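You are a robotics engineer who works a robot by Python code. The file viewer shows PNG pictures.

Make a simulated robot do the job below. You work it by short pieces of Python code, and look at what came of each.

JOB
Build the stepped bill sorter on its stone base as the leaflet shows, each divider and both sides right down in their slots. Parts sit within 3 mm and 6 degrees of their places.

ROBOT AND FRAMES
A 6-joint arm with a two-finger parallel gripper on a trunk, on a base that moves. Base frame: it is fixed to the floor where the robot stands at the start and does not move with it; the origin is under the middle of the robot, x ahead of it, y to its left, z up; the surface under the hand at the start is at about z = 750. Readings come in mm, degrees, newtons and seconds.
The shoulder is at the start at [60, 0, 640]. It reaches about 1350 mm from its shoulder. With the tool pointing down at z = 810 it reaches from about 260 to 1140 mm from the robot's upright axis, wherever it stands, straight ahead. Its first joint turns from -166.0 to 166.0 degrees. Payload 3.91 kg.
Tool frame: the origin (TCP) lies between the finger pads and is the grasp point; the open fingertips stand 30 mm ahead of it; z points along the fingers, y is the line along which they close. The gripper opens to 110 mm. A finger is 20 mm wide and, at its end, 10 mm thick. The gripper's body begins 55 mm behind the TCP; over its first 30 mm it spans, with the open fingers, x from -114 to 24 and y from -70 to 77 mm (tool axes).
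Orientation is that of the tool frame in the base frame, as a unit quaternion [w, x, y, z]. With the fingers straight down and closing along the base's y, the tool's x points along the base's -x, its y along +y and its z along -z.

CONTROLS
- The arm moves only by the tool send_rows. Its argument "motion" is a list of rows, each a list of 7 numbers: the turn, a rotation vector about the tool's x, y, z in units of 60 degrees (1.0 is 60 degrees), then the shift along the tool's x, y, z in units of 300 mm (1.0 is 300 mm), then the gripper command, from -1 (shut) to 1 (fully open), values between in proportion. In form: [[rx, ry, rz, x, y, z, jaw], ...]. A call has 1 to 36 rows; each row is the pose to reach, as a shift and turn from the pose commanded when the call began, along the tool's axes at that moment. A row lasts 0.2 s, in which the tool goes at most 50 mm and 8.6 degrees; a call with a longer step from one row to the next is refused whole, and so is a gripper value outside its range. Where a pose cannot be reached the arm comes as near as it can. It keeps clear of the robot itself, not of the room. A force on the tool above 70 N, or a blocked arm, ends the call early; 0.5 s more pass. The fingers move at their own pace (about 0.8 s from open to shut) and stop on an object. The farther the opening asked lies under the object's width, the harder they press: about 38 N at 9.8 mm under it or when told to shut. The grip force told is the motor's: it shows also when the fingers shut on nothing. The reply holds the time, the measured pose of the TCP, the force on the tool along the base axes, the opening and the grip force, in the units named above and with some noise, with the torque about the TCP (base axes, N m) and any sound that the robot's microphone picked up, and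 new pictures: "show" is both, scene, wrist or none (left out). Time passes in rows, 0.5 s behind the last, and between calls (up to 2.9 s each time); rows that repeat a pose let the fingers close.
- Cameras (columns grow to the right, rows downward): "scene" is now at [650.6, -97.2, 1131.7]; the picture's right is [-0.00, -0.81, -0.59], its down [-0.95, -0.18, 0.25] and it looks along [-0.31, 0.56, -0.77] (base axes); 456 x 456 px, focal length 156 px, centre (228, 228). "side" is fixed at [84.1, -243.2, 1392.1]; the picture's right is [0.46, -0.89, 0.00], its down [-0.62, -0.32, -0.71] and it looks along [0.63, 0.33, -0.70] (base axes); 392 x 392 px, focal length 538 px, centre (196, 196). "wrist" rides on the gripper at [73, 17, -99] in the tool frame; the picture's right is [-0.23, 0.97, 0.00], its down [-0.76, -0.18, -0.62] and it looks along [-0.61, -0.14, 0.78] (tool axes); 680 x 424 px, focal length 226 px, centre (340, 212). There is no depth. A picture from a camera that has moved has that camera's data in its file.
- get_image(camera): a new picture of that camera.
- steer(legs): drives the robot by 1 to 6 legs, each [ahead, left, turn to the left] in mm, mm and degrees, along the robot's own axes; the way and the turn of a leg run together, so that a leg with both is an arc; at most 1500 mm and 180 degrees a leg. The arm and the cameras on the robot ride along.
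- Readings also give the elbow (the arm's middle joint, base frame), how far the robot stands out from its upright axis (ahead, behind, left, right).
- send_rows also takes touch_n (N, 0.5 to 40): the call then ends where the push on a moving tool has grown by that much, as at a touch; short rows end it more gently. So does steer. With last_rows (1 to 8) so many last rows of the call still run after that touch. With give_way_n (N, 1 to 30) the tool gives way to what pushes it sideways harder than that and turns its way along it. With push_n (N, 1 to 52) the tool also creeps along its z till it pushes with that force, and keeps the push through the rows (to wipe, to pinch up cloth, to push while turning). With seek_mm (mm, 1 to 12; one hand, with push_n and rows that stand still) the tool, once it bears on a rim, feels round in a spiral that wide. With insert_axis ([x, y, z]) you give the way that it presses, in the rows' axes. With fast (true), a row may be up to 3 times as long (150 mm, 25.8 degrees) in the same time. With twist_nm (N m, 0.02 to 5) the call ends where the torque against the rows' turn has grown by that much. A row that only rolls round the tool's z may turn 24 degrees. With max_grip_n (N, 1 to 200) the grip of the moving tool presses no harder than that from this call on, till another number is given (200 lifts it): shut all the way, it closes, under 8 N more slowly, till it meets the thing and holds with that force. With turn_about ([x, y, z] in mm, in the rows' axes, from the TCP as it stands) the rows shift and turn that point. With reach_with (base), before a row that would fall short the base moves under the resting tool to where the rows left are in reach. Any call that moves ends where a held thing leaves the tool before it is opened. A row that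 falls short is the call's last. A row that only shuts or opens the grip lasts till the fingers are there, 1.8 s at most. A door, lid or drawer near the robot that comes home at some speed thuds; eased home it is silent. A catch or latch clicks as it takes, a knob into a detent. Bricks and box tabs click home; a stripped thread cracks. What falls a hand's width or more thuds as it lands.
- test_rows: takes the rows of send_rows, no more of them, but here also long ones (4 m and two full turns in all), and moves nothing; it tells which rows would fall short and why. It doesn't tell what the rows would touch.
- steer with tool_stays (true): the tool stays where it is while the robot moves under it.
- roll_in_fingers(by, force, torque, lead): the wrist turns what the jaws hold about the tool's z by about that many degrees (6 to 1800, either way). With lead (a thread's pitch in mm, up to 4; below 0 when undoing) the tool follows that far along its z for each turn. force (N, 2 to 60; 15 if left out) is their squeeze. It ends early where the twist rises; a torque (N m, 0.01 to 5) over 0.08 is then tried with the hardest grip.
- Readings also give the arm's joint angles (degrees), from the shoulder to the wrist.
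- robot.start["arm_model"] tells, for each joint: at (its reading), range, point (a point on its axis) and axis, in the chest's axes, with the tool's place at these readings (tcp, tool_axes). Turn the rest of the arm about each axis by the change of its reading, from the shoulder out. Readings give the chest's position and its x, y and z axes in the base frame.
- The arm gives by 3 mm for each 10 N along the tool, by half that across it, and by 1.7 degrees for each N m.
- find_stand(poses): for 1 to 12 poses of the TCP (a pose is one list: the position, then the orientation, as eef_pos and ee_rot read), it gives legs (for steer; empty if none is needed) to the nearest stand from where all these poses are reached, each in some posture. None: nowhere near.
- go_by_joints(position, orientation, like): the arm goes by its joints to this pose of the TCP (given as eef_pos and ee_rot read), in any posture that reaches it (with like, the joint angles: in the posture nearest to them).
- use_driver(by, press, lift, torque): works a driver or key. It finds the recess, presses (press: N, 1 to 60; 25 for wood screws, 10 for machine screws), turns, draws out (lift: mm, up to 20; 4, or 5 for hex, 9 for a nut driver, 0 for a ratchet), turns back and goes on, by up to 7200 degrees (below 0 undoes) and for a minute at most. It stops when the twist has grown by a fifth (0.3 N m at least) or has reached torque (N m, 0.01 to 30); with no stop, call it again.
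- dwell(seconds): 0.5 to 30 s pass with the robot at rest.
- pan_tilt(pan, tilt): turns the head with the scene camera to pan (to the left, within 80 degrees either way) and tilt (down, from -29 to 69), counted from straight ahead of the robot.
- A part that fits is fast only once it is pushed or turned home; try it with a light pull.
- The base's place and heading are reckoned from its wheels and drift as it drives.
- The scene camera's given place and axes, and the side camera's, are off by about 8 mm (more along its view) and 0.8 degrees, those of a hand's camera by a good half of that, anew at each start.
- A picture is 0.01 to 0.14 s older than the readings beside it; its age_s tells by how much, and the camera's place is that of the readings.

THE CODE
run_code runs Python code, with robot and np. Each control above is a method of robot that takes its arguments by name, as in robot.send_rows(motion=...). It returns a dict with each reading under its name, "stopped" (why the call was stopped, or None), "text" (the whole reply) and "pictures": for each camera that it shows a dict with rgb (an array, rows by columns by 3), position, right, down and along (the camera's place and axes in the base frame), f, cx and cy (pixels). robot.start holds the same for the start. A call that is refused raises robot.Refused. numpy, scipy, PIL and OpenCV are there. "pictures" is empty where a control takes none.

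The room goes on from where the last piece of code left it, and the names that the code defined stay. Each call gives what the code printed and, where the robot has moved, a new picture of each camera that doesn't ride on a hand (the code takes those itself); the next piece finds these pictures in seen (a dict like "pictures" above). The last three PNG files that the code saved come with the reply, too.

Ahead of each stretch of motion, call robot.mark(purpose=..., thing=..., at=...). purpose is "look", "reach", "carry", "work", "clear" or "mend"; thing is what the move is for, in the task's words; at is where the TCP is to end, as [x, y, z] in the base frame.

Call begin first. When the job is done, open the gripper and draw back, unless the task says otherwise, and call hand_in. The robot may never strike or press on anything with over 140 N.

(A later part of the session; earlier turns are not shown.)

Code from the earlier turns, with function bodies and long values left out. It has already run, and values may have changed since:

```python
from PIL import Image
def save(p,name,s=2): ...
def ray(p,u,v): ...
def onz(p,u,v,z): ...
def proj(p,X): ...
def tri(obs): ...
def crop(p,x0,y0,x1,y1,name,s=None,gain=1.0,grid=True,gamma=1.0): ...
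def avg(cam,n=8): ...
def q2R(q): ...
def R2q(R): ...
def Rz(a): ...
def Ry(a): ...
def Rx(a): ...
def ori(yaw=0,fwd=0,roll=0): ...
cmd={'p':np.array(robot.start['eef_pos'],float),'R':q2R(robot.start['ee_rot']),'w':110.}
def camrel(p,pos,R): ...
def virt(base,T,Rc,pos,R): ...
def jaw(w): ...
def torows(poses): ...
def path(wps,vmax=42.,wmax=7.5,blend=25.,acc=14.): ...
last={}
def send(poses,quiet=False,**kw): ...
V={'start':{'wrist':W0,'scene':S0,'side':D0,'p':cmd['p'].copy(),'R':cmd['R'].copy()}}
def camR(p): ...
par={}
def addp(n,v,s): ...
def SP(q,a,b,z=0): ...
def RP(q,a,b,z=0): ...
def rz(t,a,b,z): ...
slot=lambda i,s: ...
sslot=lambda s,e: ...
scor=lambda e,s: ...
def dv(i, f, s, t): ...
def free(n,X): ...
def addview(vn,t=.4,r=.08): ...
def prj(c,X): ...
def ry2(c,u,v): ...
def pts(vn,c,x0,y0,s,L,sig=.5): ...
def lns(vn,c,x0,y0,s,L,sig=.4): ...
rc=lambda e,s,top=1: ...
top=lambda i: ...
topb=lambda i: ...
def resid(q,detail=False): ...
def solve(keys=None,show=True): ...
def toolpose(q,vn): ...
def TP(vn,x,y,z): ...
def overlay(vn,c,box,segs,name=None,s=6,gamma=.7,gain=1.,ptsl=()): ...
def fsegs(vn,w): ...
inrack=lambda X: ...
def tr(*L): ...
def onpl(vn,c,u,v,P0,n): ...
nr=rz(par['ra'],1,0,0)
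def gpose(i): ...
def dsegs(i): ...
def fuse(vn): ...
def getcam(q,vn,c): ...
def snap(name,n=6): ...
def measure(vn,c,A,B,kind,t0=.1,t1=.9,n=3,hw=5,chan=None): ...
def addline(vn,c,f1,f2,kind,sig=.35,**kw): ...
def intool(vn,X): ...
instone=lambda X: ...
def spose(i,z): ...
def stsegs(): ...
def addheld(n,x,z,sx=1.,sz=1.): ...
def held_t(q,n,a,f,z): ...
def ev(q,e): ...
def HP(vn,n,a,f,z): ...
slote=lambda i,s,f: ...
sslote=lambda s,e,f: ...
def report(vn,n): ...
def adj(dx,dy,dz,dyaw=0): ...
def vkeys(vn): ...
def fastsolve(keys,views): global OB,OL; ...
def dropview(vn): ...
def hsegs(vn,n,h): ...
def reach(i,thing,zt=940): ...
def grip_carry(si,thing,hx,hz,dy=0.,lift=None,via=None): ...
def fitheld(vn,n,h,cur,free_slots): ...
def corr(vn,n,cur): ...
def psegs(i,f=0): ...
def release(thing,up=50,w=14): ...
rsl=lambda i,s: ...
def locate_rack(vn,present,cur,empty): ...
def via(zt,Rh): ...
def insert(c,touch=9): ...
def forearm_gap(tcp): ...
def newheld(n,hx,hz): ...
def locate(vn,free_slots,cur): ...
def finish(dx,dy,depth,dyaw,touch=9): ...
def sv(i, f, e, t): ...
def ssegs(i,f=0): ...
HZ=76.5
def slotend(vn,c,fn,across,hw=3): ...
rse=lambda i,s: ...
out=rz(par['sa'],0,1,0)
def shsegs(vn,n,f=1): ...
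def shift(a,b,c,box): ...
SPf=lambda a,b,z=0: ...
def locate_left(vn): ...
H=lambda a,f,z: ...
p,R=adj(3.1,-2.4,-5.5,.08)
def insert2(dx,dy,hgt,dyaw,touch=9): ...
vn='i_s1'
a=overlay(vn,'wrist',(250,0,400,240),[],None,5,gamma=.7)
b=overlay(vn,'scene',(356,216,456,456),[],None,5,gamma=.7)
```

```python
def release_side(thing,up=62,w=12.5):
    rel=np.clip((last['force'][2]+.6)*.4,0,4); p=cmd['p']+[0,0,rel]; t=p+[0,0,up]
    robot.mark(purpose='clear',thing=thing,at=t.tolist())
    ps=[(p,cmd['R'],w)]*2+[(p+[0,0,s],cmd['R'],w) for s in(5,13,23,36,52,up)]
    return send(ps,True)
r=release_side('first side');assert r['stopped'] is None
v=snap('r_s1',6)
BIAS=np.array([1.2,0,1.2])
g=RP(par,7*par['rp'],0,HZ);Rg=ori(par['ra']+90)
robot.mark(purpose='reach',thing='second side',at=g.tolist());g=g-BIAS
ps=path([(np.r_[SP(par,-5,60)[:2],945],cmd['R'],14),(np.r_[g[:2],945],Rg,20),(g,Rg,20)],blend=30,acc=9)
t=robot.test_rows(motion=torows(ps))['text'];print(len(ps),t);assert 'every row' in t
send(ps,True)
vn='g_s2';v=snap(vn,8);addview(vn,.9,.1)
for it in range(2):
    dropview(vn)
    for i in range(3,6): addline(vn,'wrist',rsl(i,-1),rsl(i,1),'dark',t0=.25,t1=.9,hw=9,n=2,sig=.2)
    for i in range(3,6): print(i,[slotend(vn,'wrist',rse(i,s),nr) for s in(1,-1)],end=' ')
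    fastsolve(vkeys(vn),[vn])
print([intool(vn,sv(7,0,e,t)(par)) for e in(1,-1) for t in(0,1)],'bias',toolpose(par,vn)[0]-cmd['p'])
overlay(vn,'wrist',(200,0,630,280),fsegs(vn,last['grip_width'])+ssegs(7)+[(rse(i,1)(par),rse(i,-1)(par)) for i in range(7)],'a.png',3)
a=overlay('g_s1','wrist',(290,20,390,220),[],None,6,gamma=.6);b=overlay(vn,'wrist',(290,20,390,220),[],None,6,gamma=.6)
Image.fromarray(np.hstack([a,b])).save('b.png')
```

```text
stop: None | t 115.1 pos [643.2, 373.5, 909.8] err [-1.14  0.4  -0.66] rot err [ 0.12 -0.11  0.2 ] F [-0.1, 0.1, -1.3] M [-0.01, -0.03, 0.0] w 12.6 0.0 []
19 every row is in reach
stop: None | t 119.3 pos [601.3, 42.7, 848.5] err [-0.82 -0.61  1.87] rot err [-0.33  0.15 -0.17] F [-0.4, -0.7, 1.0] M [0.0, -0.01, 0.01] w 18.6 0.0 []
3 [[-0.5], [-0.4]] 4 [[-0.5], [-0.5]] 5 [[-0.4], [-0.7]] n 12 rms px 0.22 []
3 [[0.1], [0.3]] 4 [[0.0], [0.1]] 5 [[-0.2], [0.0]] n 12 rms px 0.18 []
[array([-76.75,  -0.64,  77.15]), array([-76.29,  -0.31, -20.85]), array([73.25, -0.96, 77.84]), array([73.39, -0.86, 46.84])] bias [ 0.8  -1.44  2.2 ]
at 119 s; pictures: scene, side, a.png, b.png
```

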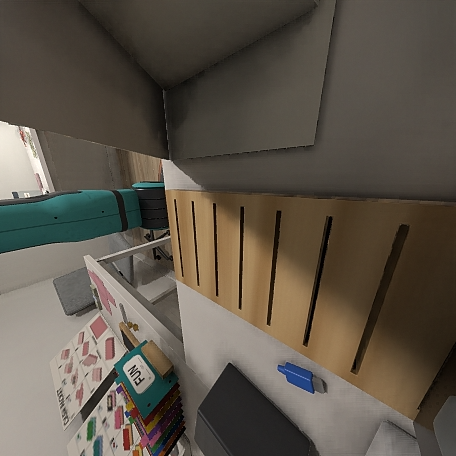

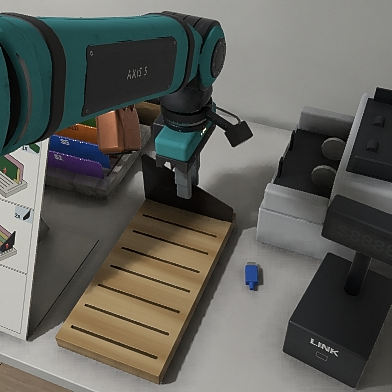

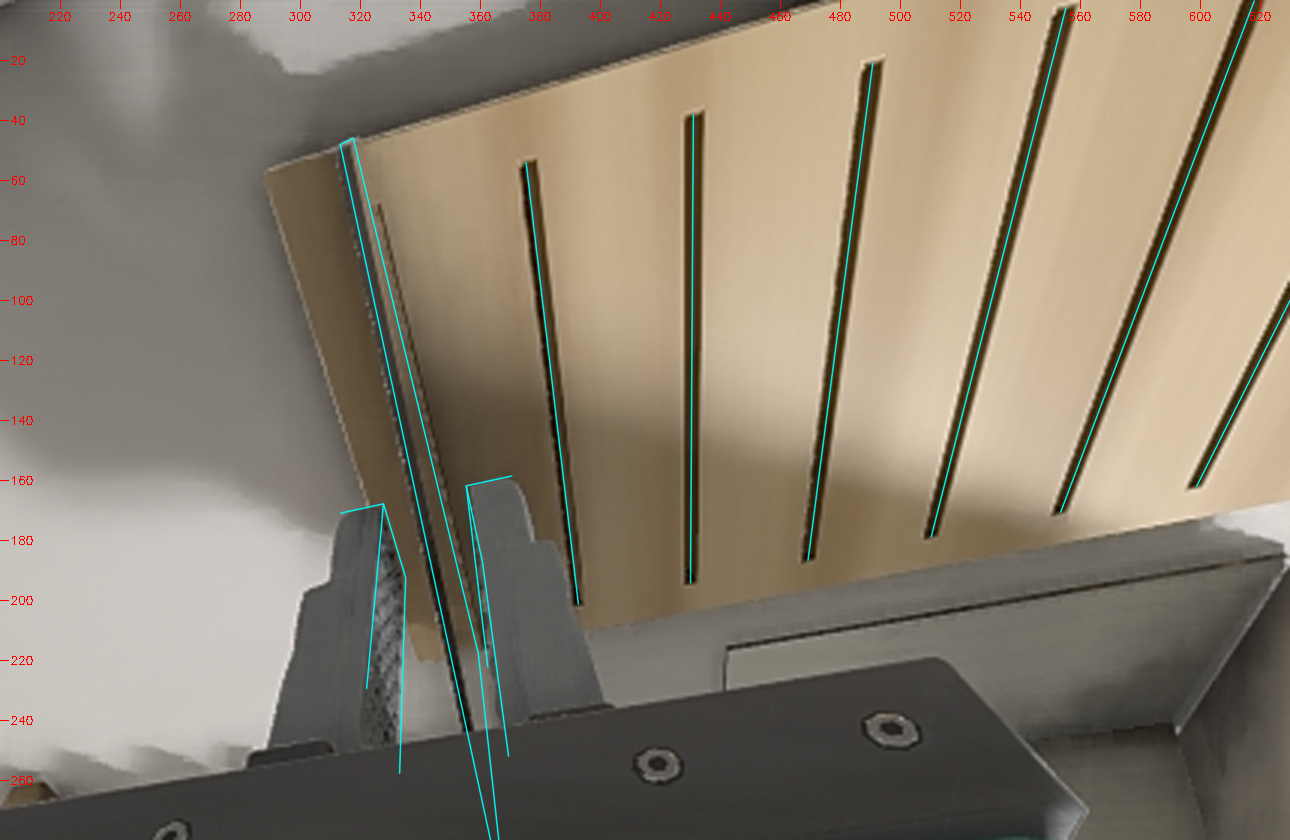

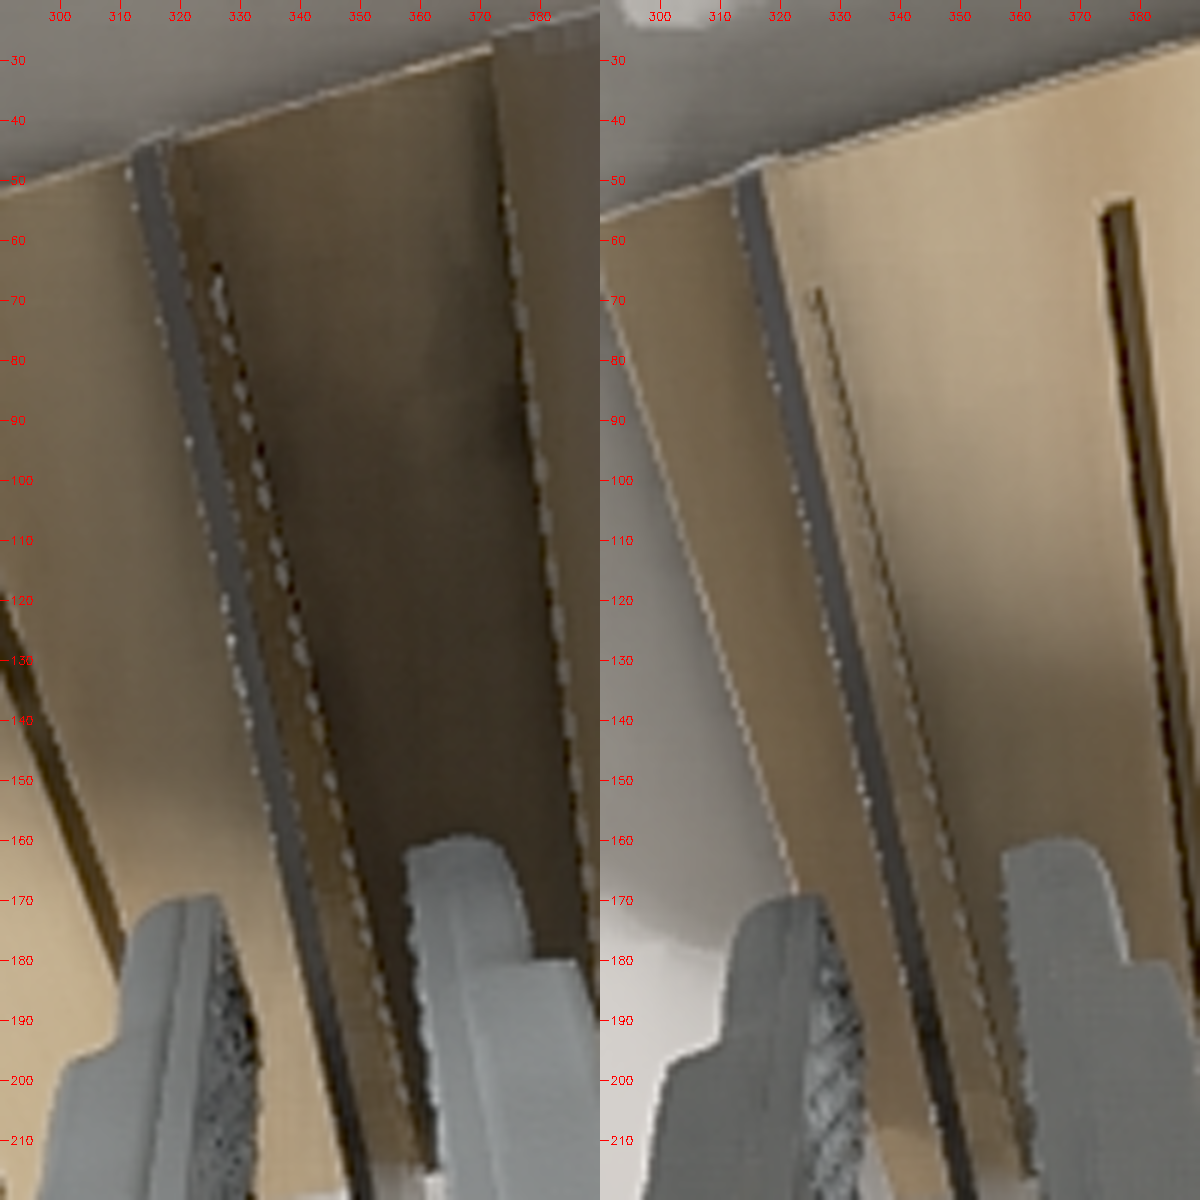

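```python
dropview('g_s2')
p=cmd['p']+cmd['R']@np.array([-1.6,-.5,1.0])
r=send([(p,cmd['R'],15),(p,cmd['R'],11.5),(p,cmd['R'],0)],True)
vn='c_s2';v=snap(vn,8);addview(vn,.9,.1)
for it in range(2):
    dropview(vn)
    for i in range(3,6): addline(vn,'wrist',rsl(i,-1),rsl(i,1),'dark',t0=.25,t1=.9,hw=9,n=2,sig=.2)
    for i in range(3,6): [slotend(vn,'wrist',rse(i,s),nr) for s in(1,-1)]
    fastsolve(vkeys(vn),[vn])
print([intool(vn,sv(7,0,e,t)(par)) for e in(1,-1) for t in(0,1)]);dropview(vn)
a=overlay('c_s1','wrist',(290,20,390,220),[],None,6,gamma=.6);b=overlay(vn,'wrist',(290,20,390,220),[],None,6,gamma=.6)
Image.fromarray(np.hstack([a,b])).save('b.png')
crop(V['r_s1']['wrist'],130,0,430,250,'a.png',4,gamma=.7)
```

```text
stop: None | t 120.9 pos [603.0, 44.4, 847.2] err [ 0.54 -0.55  1.57] rot err [-0.24 -0.09 -0.08] F [-1.0, -1.0, 0.5] M [0.03, 0.09, 0.07] w 1.6 38.2 []
n 11 rms px 0.2 []
n 11 rms px 0.14 []
[array([-74.84,   0.23,  76.25]), array([-74.39,   0.11, -21.75]), array([75.16,  0.11, 76.94]), array([75.3 ,  0.07, 45.94])]
at 121 s; pictures: scene, side, b.png, a.png
```

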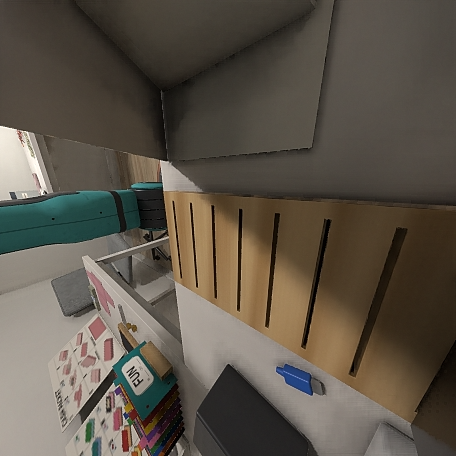

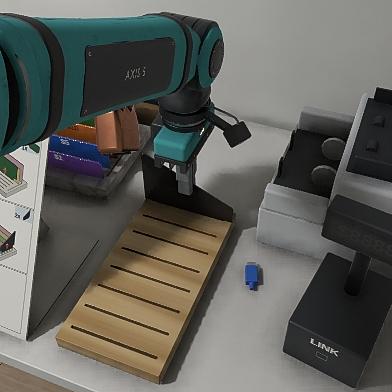

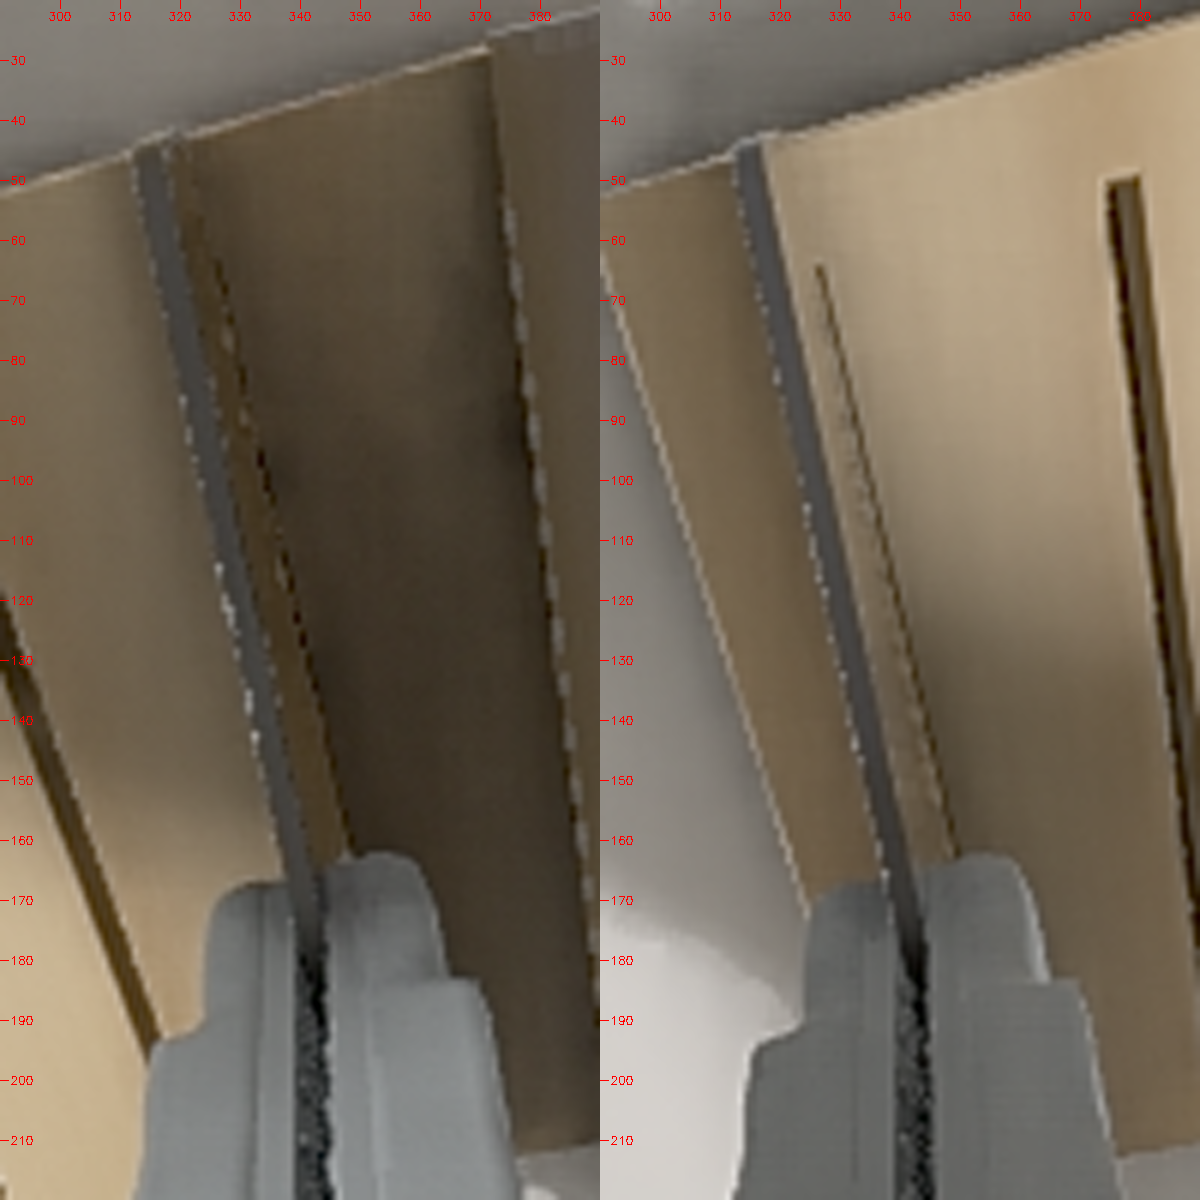

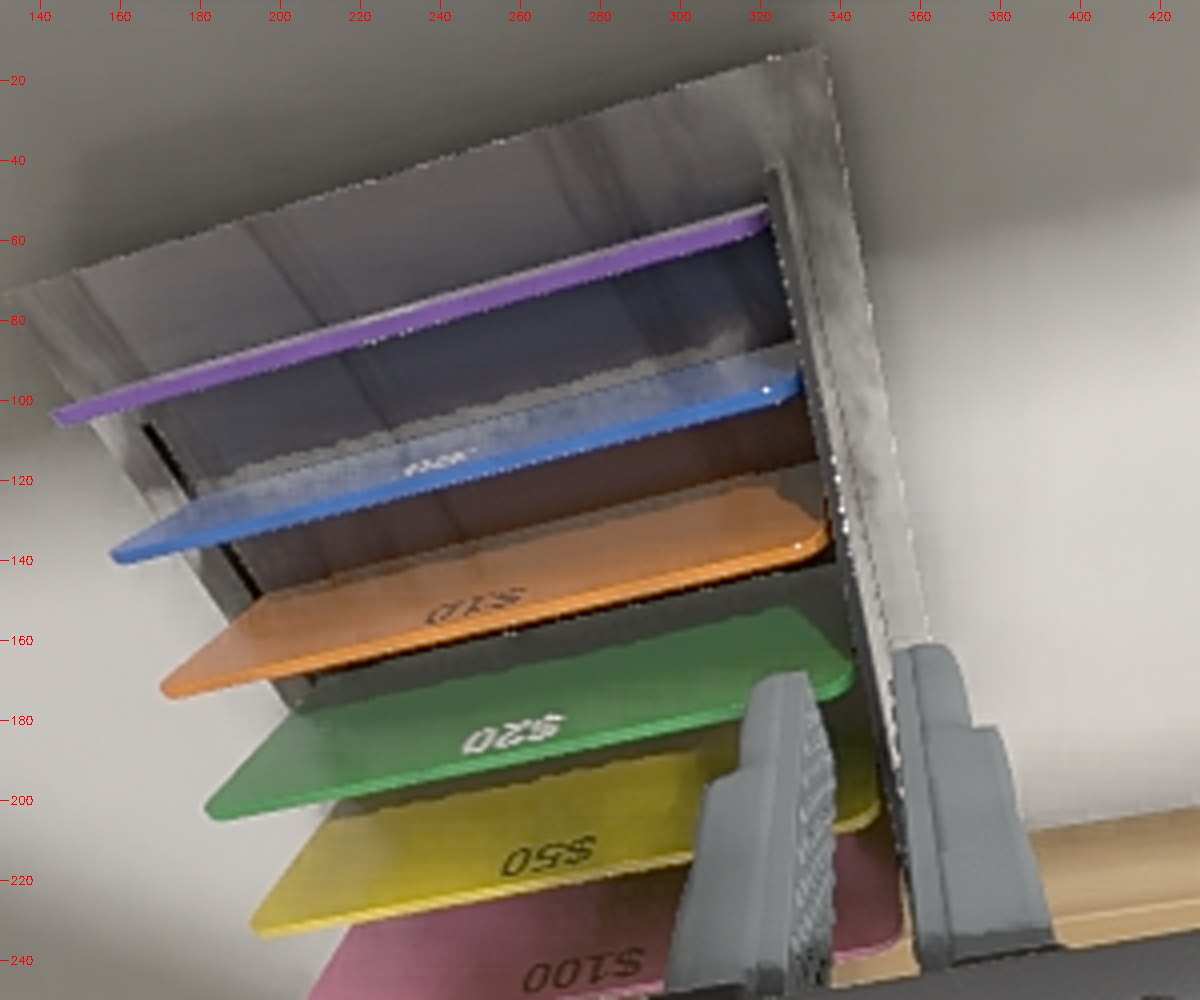

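```python
SB=np.array([-.3,.8,0.3]);hz=76.6
Rs=ori(par['sa']+.1);h=SP(par,0,-par['so']-2.5,hz+par['td']+13)-SB
p0=cmd['p'].copy()
ps=path([(p0+[0,0,62],cmd['R'],0),(np.r_[SP(par,-5,-130)[:2],925],Rs,0),(h-out*6+[0,0,22],Rs,0),(h,Rs,0)],blend=22,acc=6)
t=robot.test_rows(motion=torows(ps))['text'];print(len(ps),t);assert 'every row' in t
robot.mark(purpose='carry',thing='second side',at=SP(par,0,-par['so'],hz).tolist())
send(ps,True)
vn='h_s2';v=snap(vn,10);addview(vn,.9,.1)
newheld('s2',.1,hz);par['s2_ry']=0.
report(vn,'s2')
overlay(vn,'wrist',(260,0,590,260),stsegs()[6:]+shsegs(vn,'s2')+sum([psegs(i) for i in range(3,6)],[]),'a.png',4,gamma=.7)
crop(v['wrist'],270,0,420,220,'b.png',6,gamma=.7)
overlay(vn,'side',(60,50,180,210),stsegs()[6:]+shsegs(vn,'s2',-1),'c.png',7,gamma=.7)
```

```text
21 every row is in reach
stop: None | t 126.0 pos [666.3, 203.6, 881.3] err [-0.66 -1.17  0.5 ] rot err [0.   0.   0.26] F [0.4, 0.2, -0.1] M [0.0, 0.01, -0.02] w 1.6 37.7 []
tl tab bottom in stone frame [-60.89 -87.48  13.48]
-tl tab bottom in stone frame [ 58.7  -86.94  13.23]
top [ -0.94 -86.95  90.07] tool [666.05 204.09 881.45] cmd [666.96 204.77 880.8 ] fused [666.05 204.09 881.45]
at 126 s; pictures: scene, side, a.png, b.png, c.png
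```

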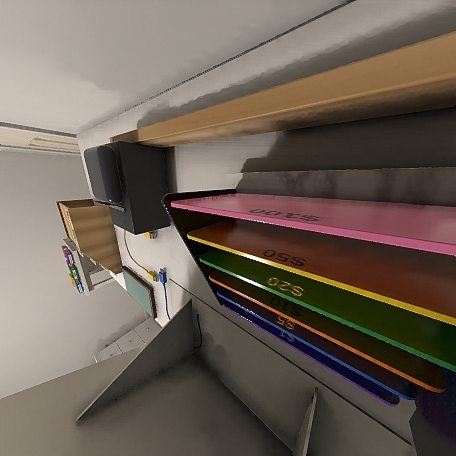

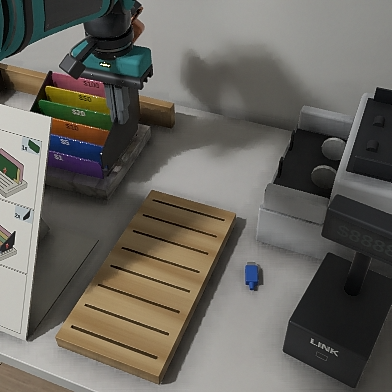

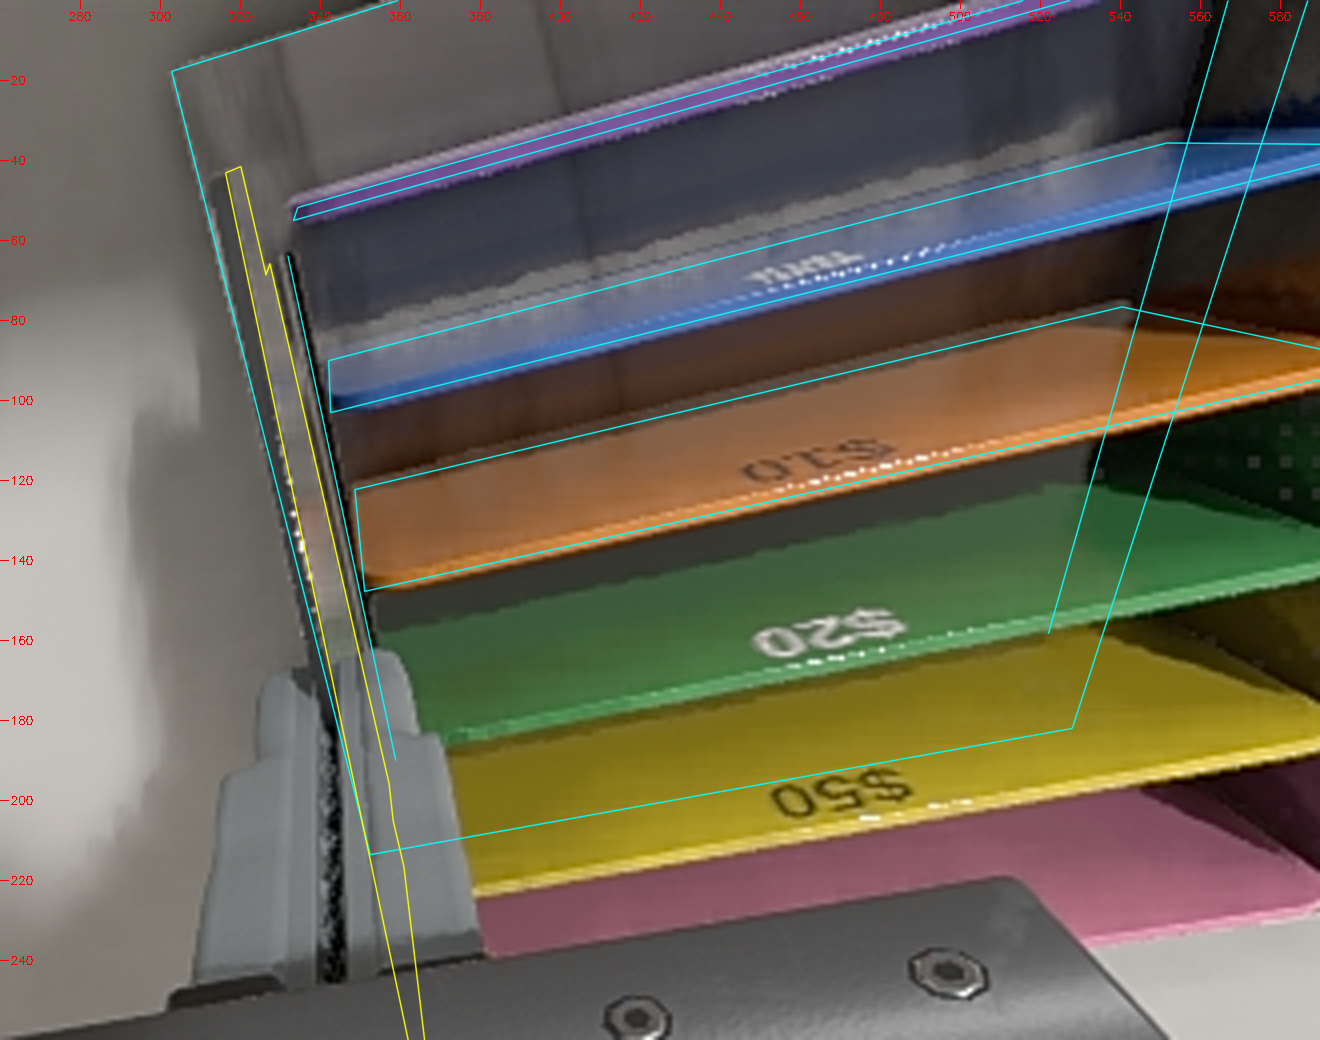

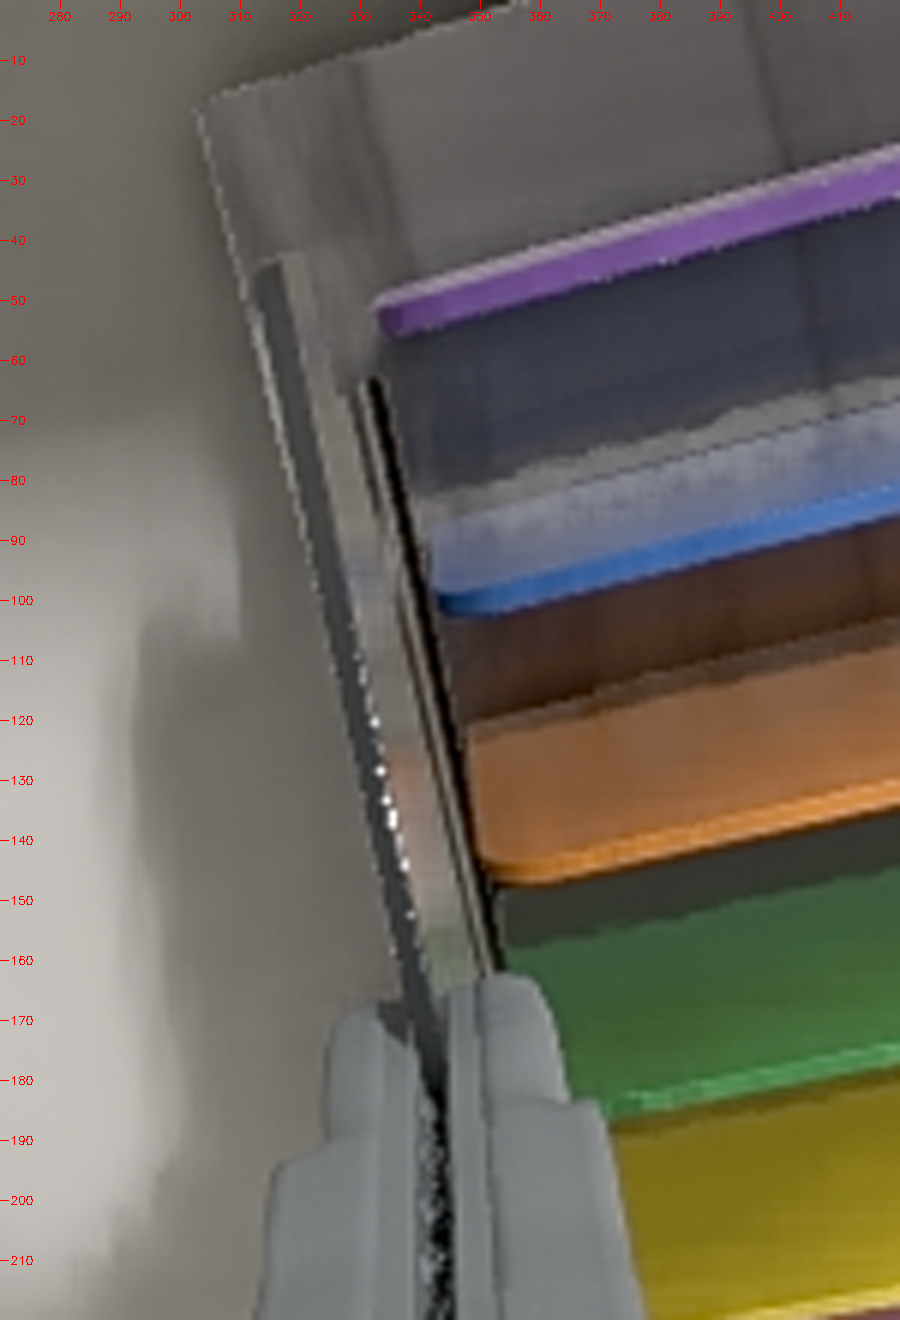

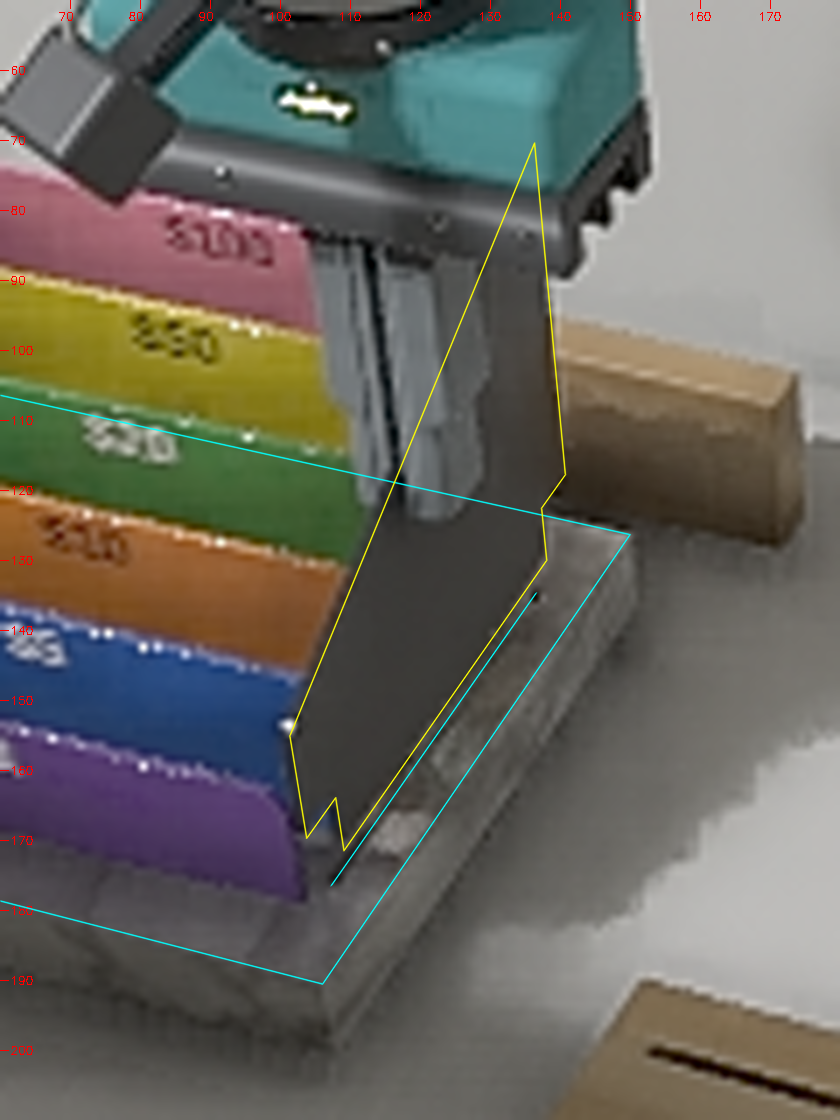

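```python
def locate_right(vn,slot_vis=True):
    for it in range(2):
        dropview(vn);o=[]
        o.append(addline(vn,'wrist',SPf(-91.75,-92),SPf(-91.75,-70),'edge',t0=0,t1=1,n=1,hw=3,sig=.5))
        o.append(addline(vn,'wrist',SPf(-89,-96.75),SPf(-73,-96.75),'edge',t0=0,t1=1,n=1,hw=3,sig=.5))
        if slot_vis:
            o.append(addline(vn,'wrist',SPf(-59,-par['so']-par['ssw']/2),SPf(10,-par['so']-par['ssw']/2),'edge',t0=0,t1=1,n=3,hw=1.2,sig=.3))
            o.append(addline(vn,'wrist',SPf(-59,-par['so']+par['ssw']/2),SPf(-44,-par['so']+par['ssw']/2),'edge',t0=0,t1=1,n=1,hw=1.5,sig=.3))
            o.append(slotend(vn,'wrist',sslot(-1,-1),out))
        o.append(addline(vn,'wrist',SPf(-67.42-1.5,-72),SPf(-67.42-1.5,20),'edge',t0=0,t1=1,n=3,hw=2,sig=.5))
        o.append(addline(vn,'wrist',SPf(-13.48,60,par['h3']),SPf(-13.48,-65,par['h3']),'bright',t0=0,t1=1,n=3,hw=6,sig=.6,chan=[1,0,-1]))
        o.append(addline(vn,'wrist',SPf(-13.48-1.4,-par['dw'],8),SPf(-13.48-1.4,-par['dw'],46),'edge',t0=0,t1=1,n=1,hw=3,sig=.6,chan=[1,0,-1]))
        if it: print(*o,sep='\n')
        fastsolve(vkeys(vn),[vn])
locate_right(vn);report(vn,'s2');print('tcp',instone(toolpose(par,vn)[0]))
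H=lambda a,f,z:HP(vn,'s2',a,f,z)
print('end',measure(vn,'wrist',H('ew',-1,-25)(par),H('ew',1,-25)(par),'edge',t0=0.1,t1=.9,n=1,hw=3))
print('bottom',measure(vn,'wrist',H(55,1,'td')(par),H(-10,1,'td')(par),'edge',t0=0,t1=1,n=2,hw=1.2))
```

```text
n 14 rms px 0.38 [('h_s2', 'wrist', 'l', 334, 82, array([-1.1]))]
[(0.0, 28.7)]
[(0.3, 27.7)]
[(-0.1, 33.1), (-0.0, 45.4), (-0.0, 48.7)]
[(0.4, 49.4)]
[-0.2]
[(-0.1, 71.3), (-0.1, 72.7), (0.0, 87.5)]
[(0.1, 4.7), (-0.5, 3.6), (0.2, 4.5)]
[(0.5, 20.0)]
n 14 rms px 0.22 []
tl tab bottom in stone frame [-60.37 -87.13  13.34]
-tl tab bottom in stone frame [ 59.22 -86.6   13.13]
top [ -0.44 -86.6   89.95] tool [666.49 204.5  881.33] cmd [666.96 204.77 880.8 ] fused [666.05 204.09 881.45]
tcp [ -0.31 -86.86 106.55]
end [(array([315.26,  44.09]), np.float64(0.5694973522245425), np.float32(24.002922))]
bottom [(array([334.44,  95.09]), np.float64(-0.2627805387774276), np.float32(39.458317)), (array([343.37, 134.8 ]), np.float64(-0.09575089164163218), np.float32(58.867935))]
at 126 s; pictures: none, as the robot has not moved
```

```python
dropview('h_s2')
p,R=adj(.3,3.0,-5,-.2)
send(path([(p,R,0)],acc=4),True)
vn='m_s2';v=snap(vn,8);addview(vn,.9,.1);locate_right(vn,False);report(vn,'s2');print('tcp',instone(toolpose(par,vn)[0]))
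H=lambda a,f,z:HP(vn,'s2',a,f,z)
print('slot inner',measure(vn,'wrist',SP(par,-59,-par['so']+par['ssw']/2),SP(par,-44,-par['so']+par['ssw']/2),'edge',t0=0,t1=1,n=1,hw=1.2))
a=overlay('m_s1','wrist',(290,0,390,200),[],None,6,gamma=.6);b=overlay(vn,'wrist',(290,0,390,200),[],None,6,gamma=.6)
Image.fromarray(np.hstack([a,b])).save('a.png')
```

```text
stop: None | t 126.8 pos [666.9, 207.2, 877.0] err [ 0.05 -0.58  1.2 ] rot err [0.   0.   0.46] F [0.1, -0.7, -0.3] M [-0.04, 0.02, -0.03] w 1.6 38.1 []
n 9 rms px 0.19 []
[(0.0, 32.2)]
[(0.0, 23.8)]
[(-0.1, 76.6), (-0.1, 74.8), (-0.1, 93.5)]
[(0.1, 4.8), (-0.5, 3.6), (0.2, 4.6)]
[(0.1, 18.7)]
n 9 rms px 0.19 []
tl tab bottom in stone frame [-59.32 -84.14   8.91]
-tl tab bottom in stone frame [ 60.26 -83.65   8.82]
top [  0.53 -83.57  85.58] tool [667.02 207.65 876.96] cmd [666.85 207.78 875.8 ] fused [666.37 207.35 877.07]
tcp [  0.64 -83.81 102.18]
slot inner [(array([332.  ,  75.39]), np.float64(0.20502289316342512), np.float32(57.06238))]
at 127 s; pictures: scene, side, a.png
```

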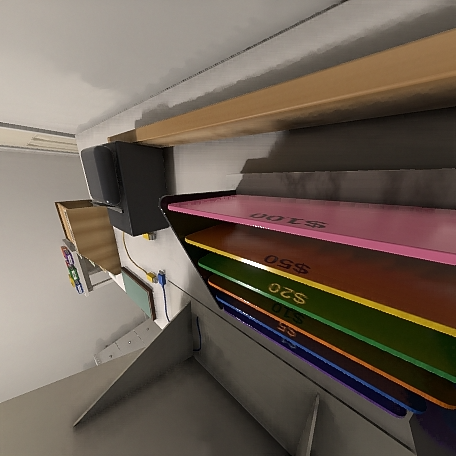

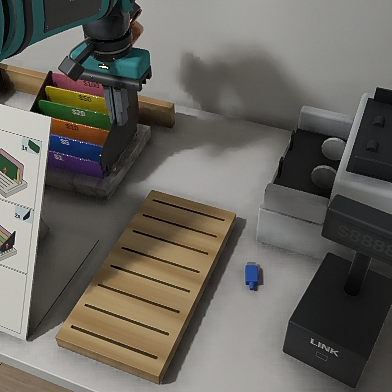

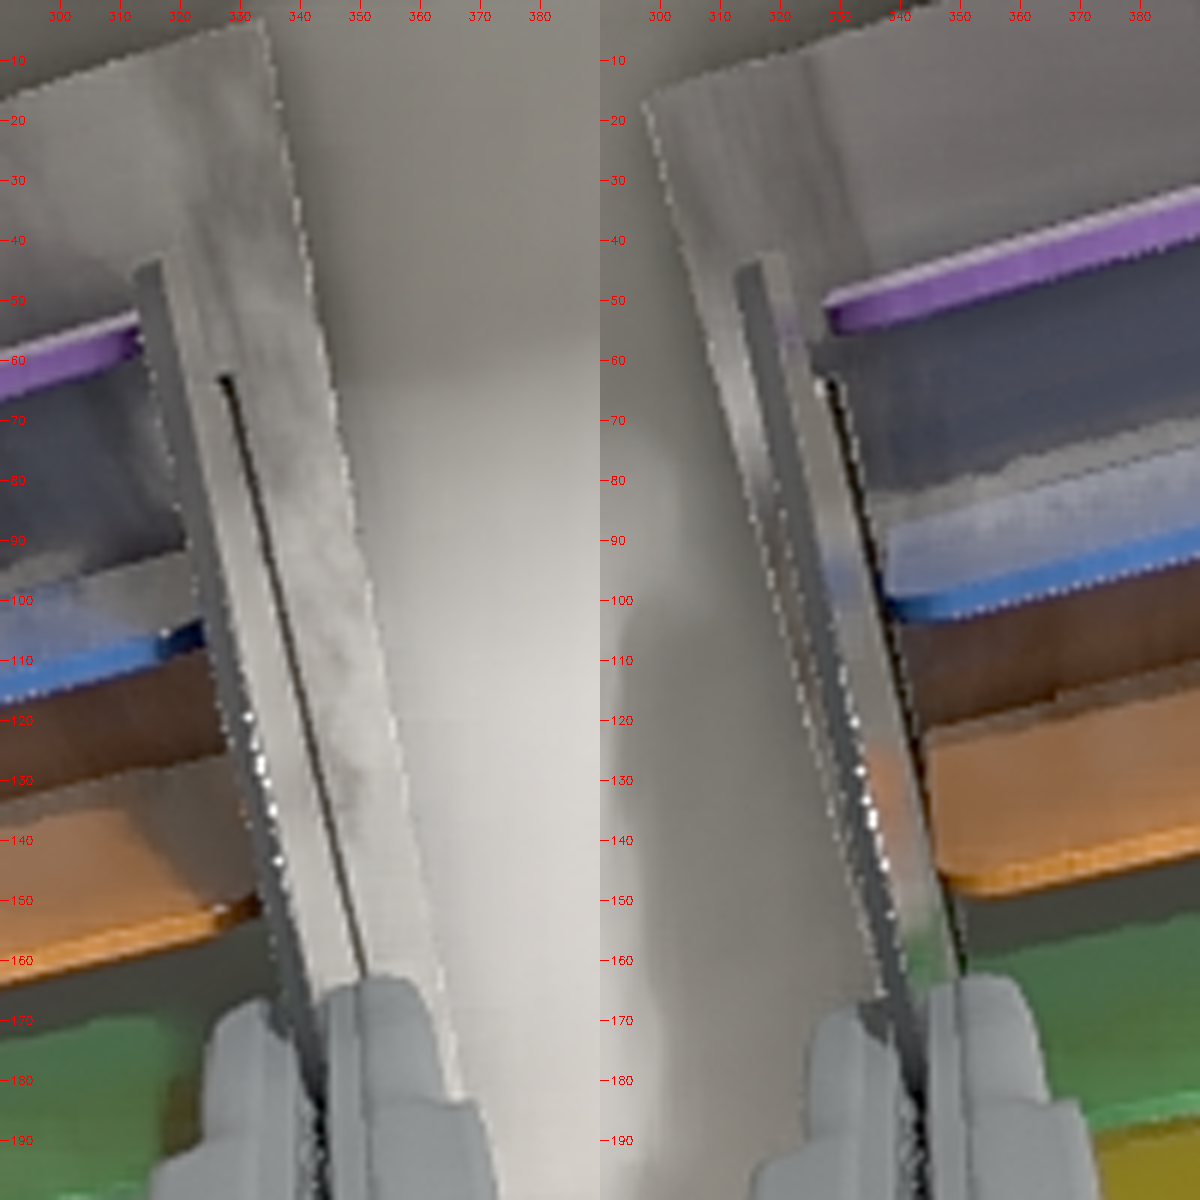

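```python
dropview('m_s2')
insert2(-.6,.45,8.9,-.15)
vn='i_s2';v=snap(vn,8);addview(vn,.9,.1);locate_right(vn,False);report(vn,'s2');print('tcp',instone(toolpose(par,vn)[0]));dropview(vn)
def fin_side(s,f=0):
    Q=[SP(par,e*par['ew'],s*par['so']+f*1.4,z) for e,z in[(1,0),(1,par['eH']),(-1,par['eL']),(-1,0)]]
    return [(a,b,(255,255,0)) for a,b in zip(Q,Q[1:]+Q[:1])]
overlay(vn,'wrist',(270,0,450,240),[],'a.png',4,gamma=.7)
overlay(vn,'side',(60,50,180,210),fin_side(-1,-1),'b.png',7,gamma=.7)
```

```text
stop: stopped in row 12: the force on the tool changed by as much as was asked; the commanded pose now lies on the row's line, as far along as the tool got | t 130.1 pos [666.0, 207.2, 849.6] err [-0.19 -0.95  4.2 ] rot err [-0.24  0.21  0.03] F [1.0, -1.9, 1.5] M [-0.09, 0.03, 0.04] w 1.6 37.5 []
depth in slot 18.49999999999998
n 9 rms px 0.23 []
[(-0.5, 34.5)]
[(0.1, 19.9)]
[(-0.3, 74.3), (-0.3, 74.0), (-0.1, 82.8)]
[(0.3, 5.3), (-0.3, 3.9), (0.4, 4.9)]
[(0.0, 16.4)]
n 9 rms px 0.2 []
tl tab bottom in stone frame [-59.95 -82.81 -17.37]
-tl tab bottom in stone frame [ 59.63 -83.29 -17.77]
top [  0.1  -82.52  59.14] tool [666.49 208.67 850.53] cmd [666.19 208.15 848.97] fused [665.55 208.03 850.81]
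tcp [  0.25 -82.72  75.74]
at 130 s; pictures: scene, side, a.png, b.png
```

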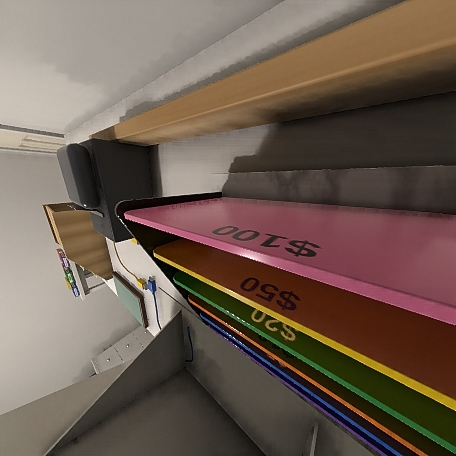

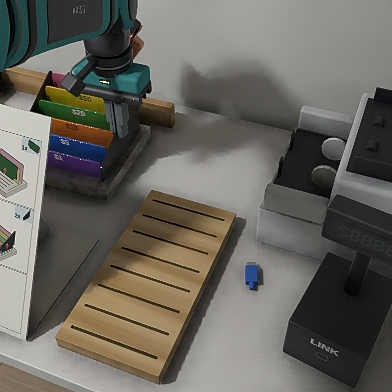

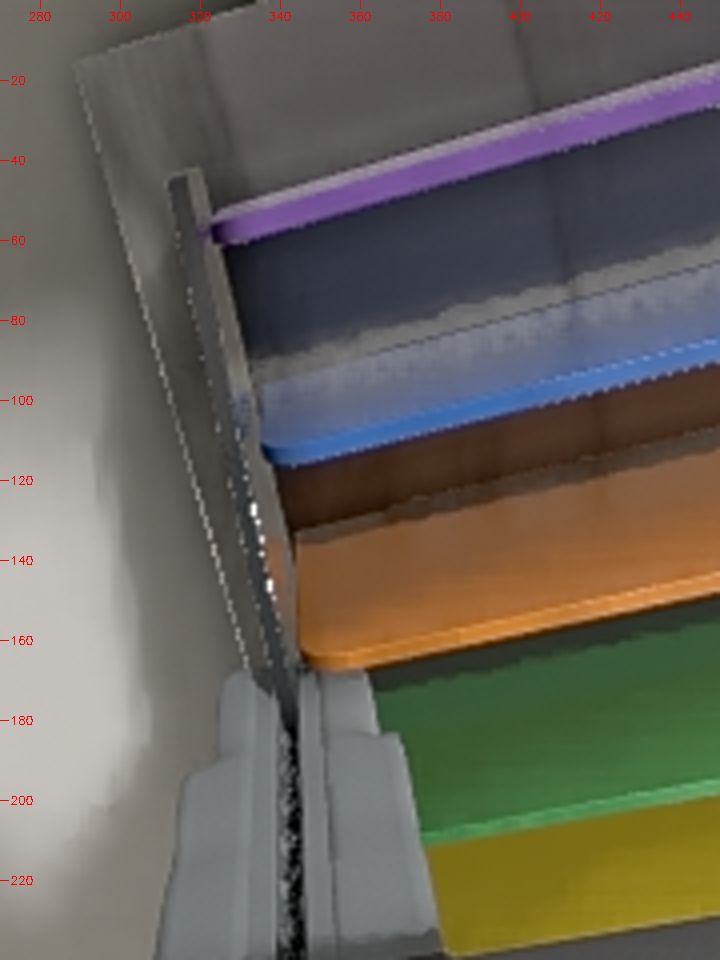

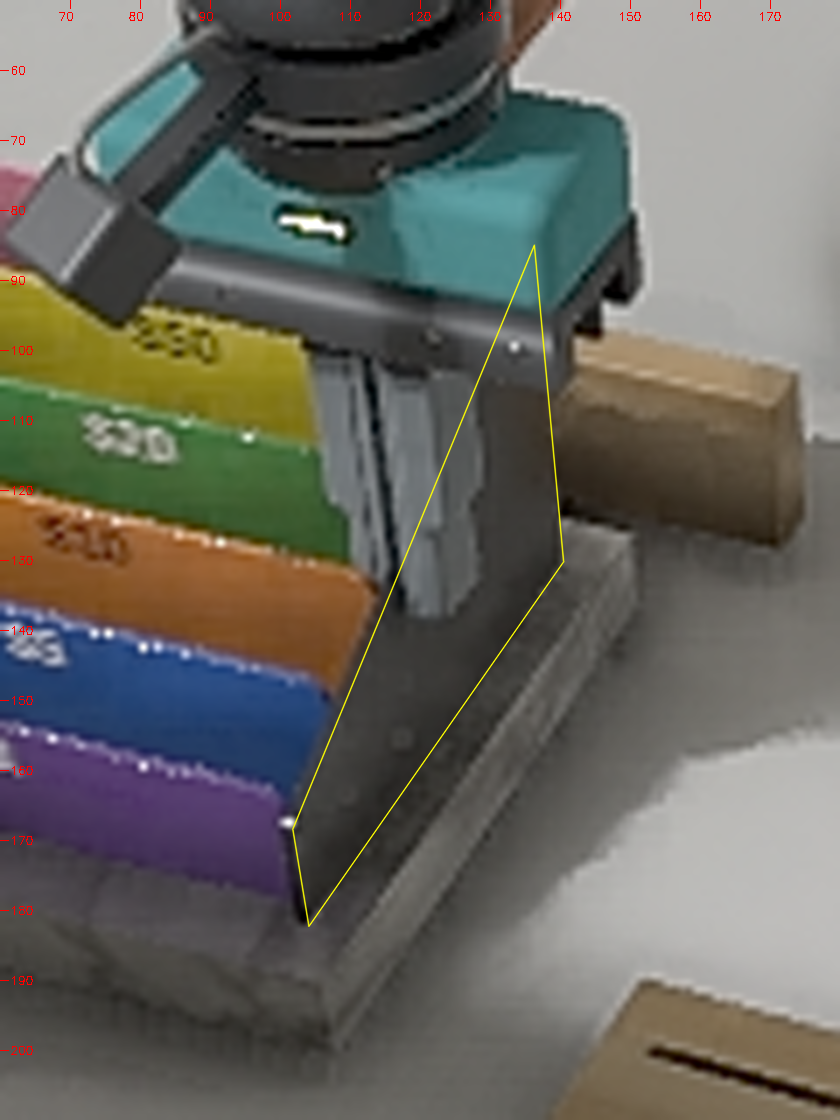

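```python
p=cmd['p']+[0,0,.8];R=cmd['R'];end=np.array([655,165,1050.])
robot.mark(purpose='clear',thing='second side',at=end.tolist())
ps=[(p,R,12.5)]*2+[(p+[0,0,s],R,12.5) for s in(5,13,23,36,54)]
a=p+[0,0,54]
for s,l,w in[(.17,.03,30),(.4,.22,60),(.64,.52,90),(.84,.8,110),(.95,.95,110),(1,1,110)]:
    ps.append((np.r_[(a+(end-a)*l)[:2],a[2]+(end[2]-a[2])*s],R,w))
send(ps)
vn='end';v=snap(vn,10)
S=sum([psegs(i) for i in range(6)],[])
tops=[S[4*i+1] for i in range(6)]
overlay(vn,'side',(10,50,180,210),sum([psegs(i,1)[1:2] for i in range(6)],[])+fin_side(-1,-1)+fin_side(1)[:2],'a.png',7,gamma=.7)
overlay(vn,'wrist',(340,0,580,220),tops+fin_side(-1)+fin_side(1)+stsegs()[8:],'b.png',5,gamma=.7)
cc=getcam(par,vn,'scene');u=prj(cc,SP(par,0,0,40)).astype(int)
crop(v['scene'],max(u[0]-110,0),max(u[1]-110,0),min(u[0]+110,456),min(u[1]+110,456),'c.png',5,gamma=.7,grid=False)
print('counter',shift('start',vn,'side',(255,100,392,250)),'pole',shift('start',vn,'side',(280,250,392,392)),'leaflet',shift('start',vn,'side',(0,125,50,340)),'plug',shift('start',vn,'side',(236,256,268,296)))
```

```text
t: 133.3
eef_pos: [656.3, 162.7, 1051.0]
ee_rot: [-0.001, -0.066, 0.998, -0.002]
force: [0.1, 0.3, -1.1]
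moment: [0.0, 0.04, 0.02]
grip_width: 110.0
grip_force: 0.0
joint angles: [-15.4, 1.8, 0.0, 90.1, -0.2, 88.0, 7.9]
elbow: [121.5, 16.5, 1230.8]
joints allow a turn about the tool's z of: [160.0, -180.0]
robot x, y, heading: [-1.4, 4.3, 0.1]
stands out: [773.0, 305.0, 305.0, 305.0]
chest position: [61.6, -0.2, 638.9]
chest axes: [[1.0, 0.0, -0.0031], [0.0, 1.0, -0.0006], [0.0031, 0.0006, 1.0]]
head pan, tilt: [36.1, 17.8]
counter [-0.01  0.03] pole [-0.    0.01] leaflet [-0.   -0.01] plug [-0.13 -0.14]
at 133 s; pictures: scene, side, a.png, b.png, c.png
```

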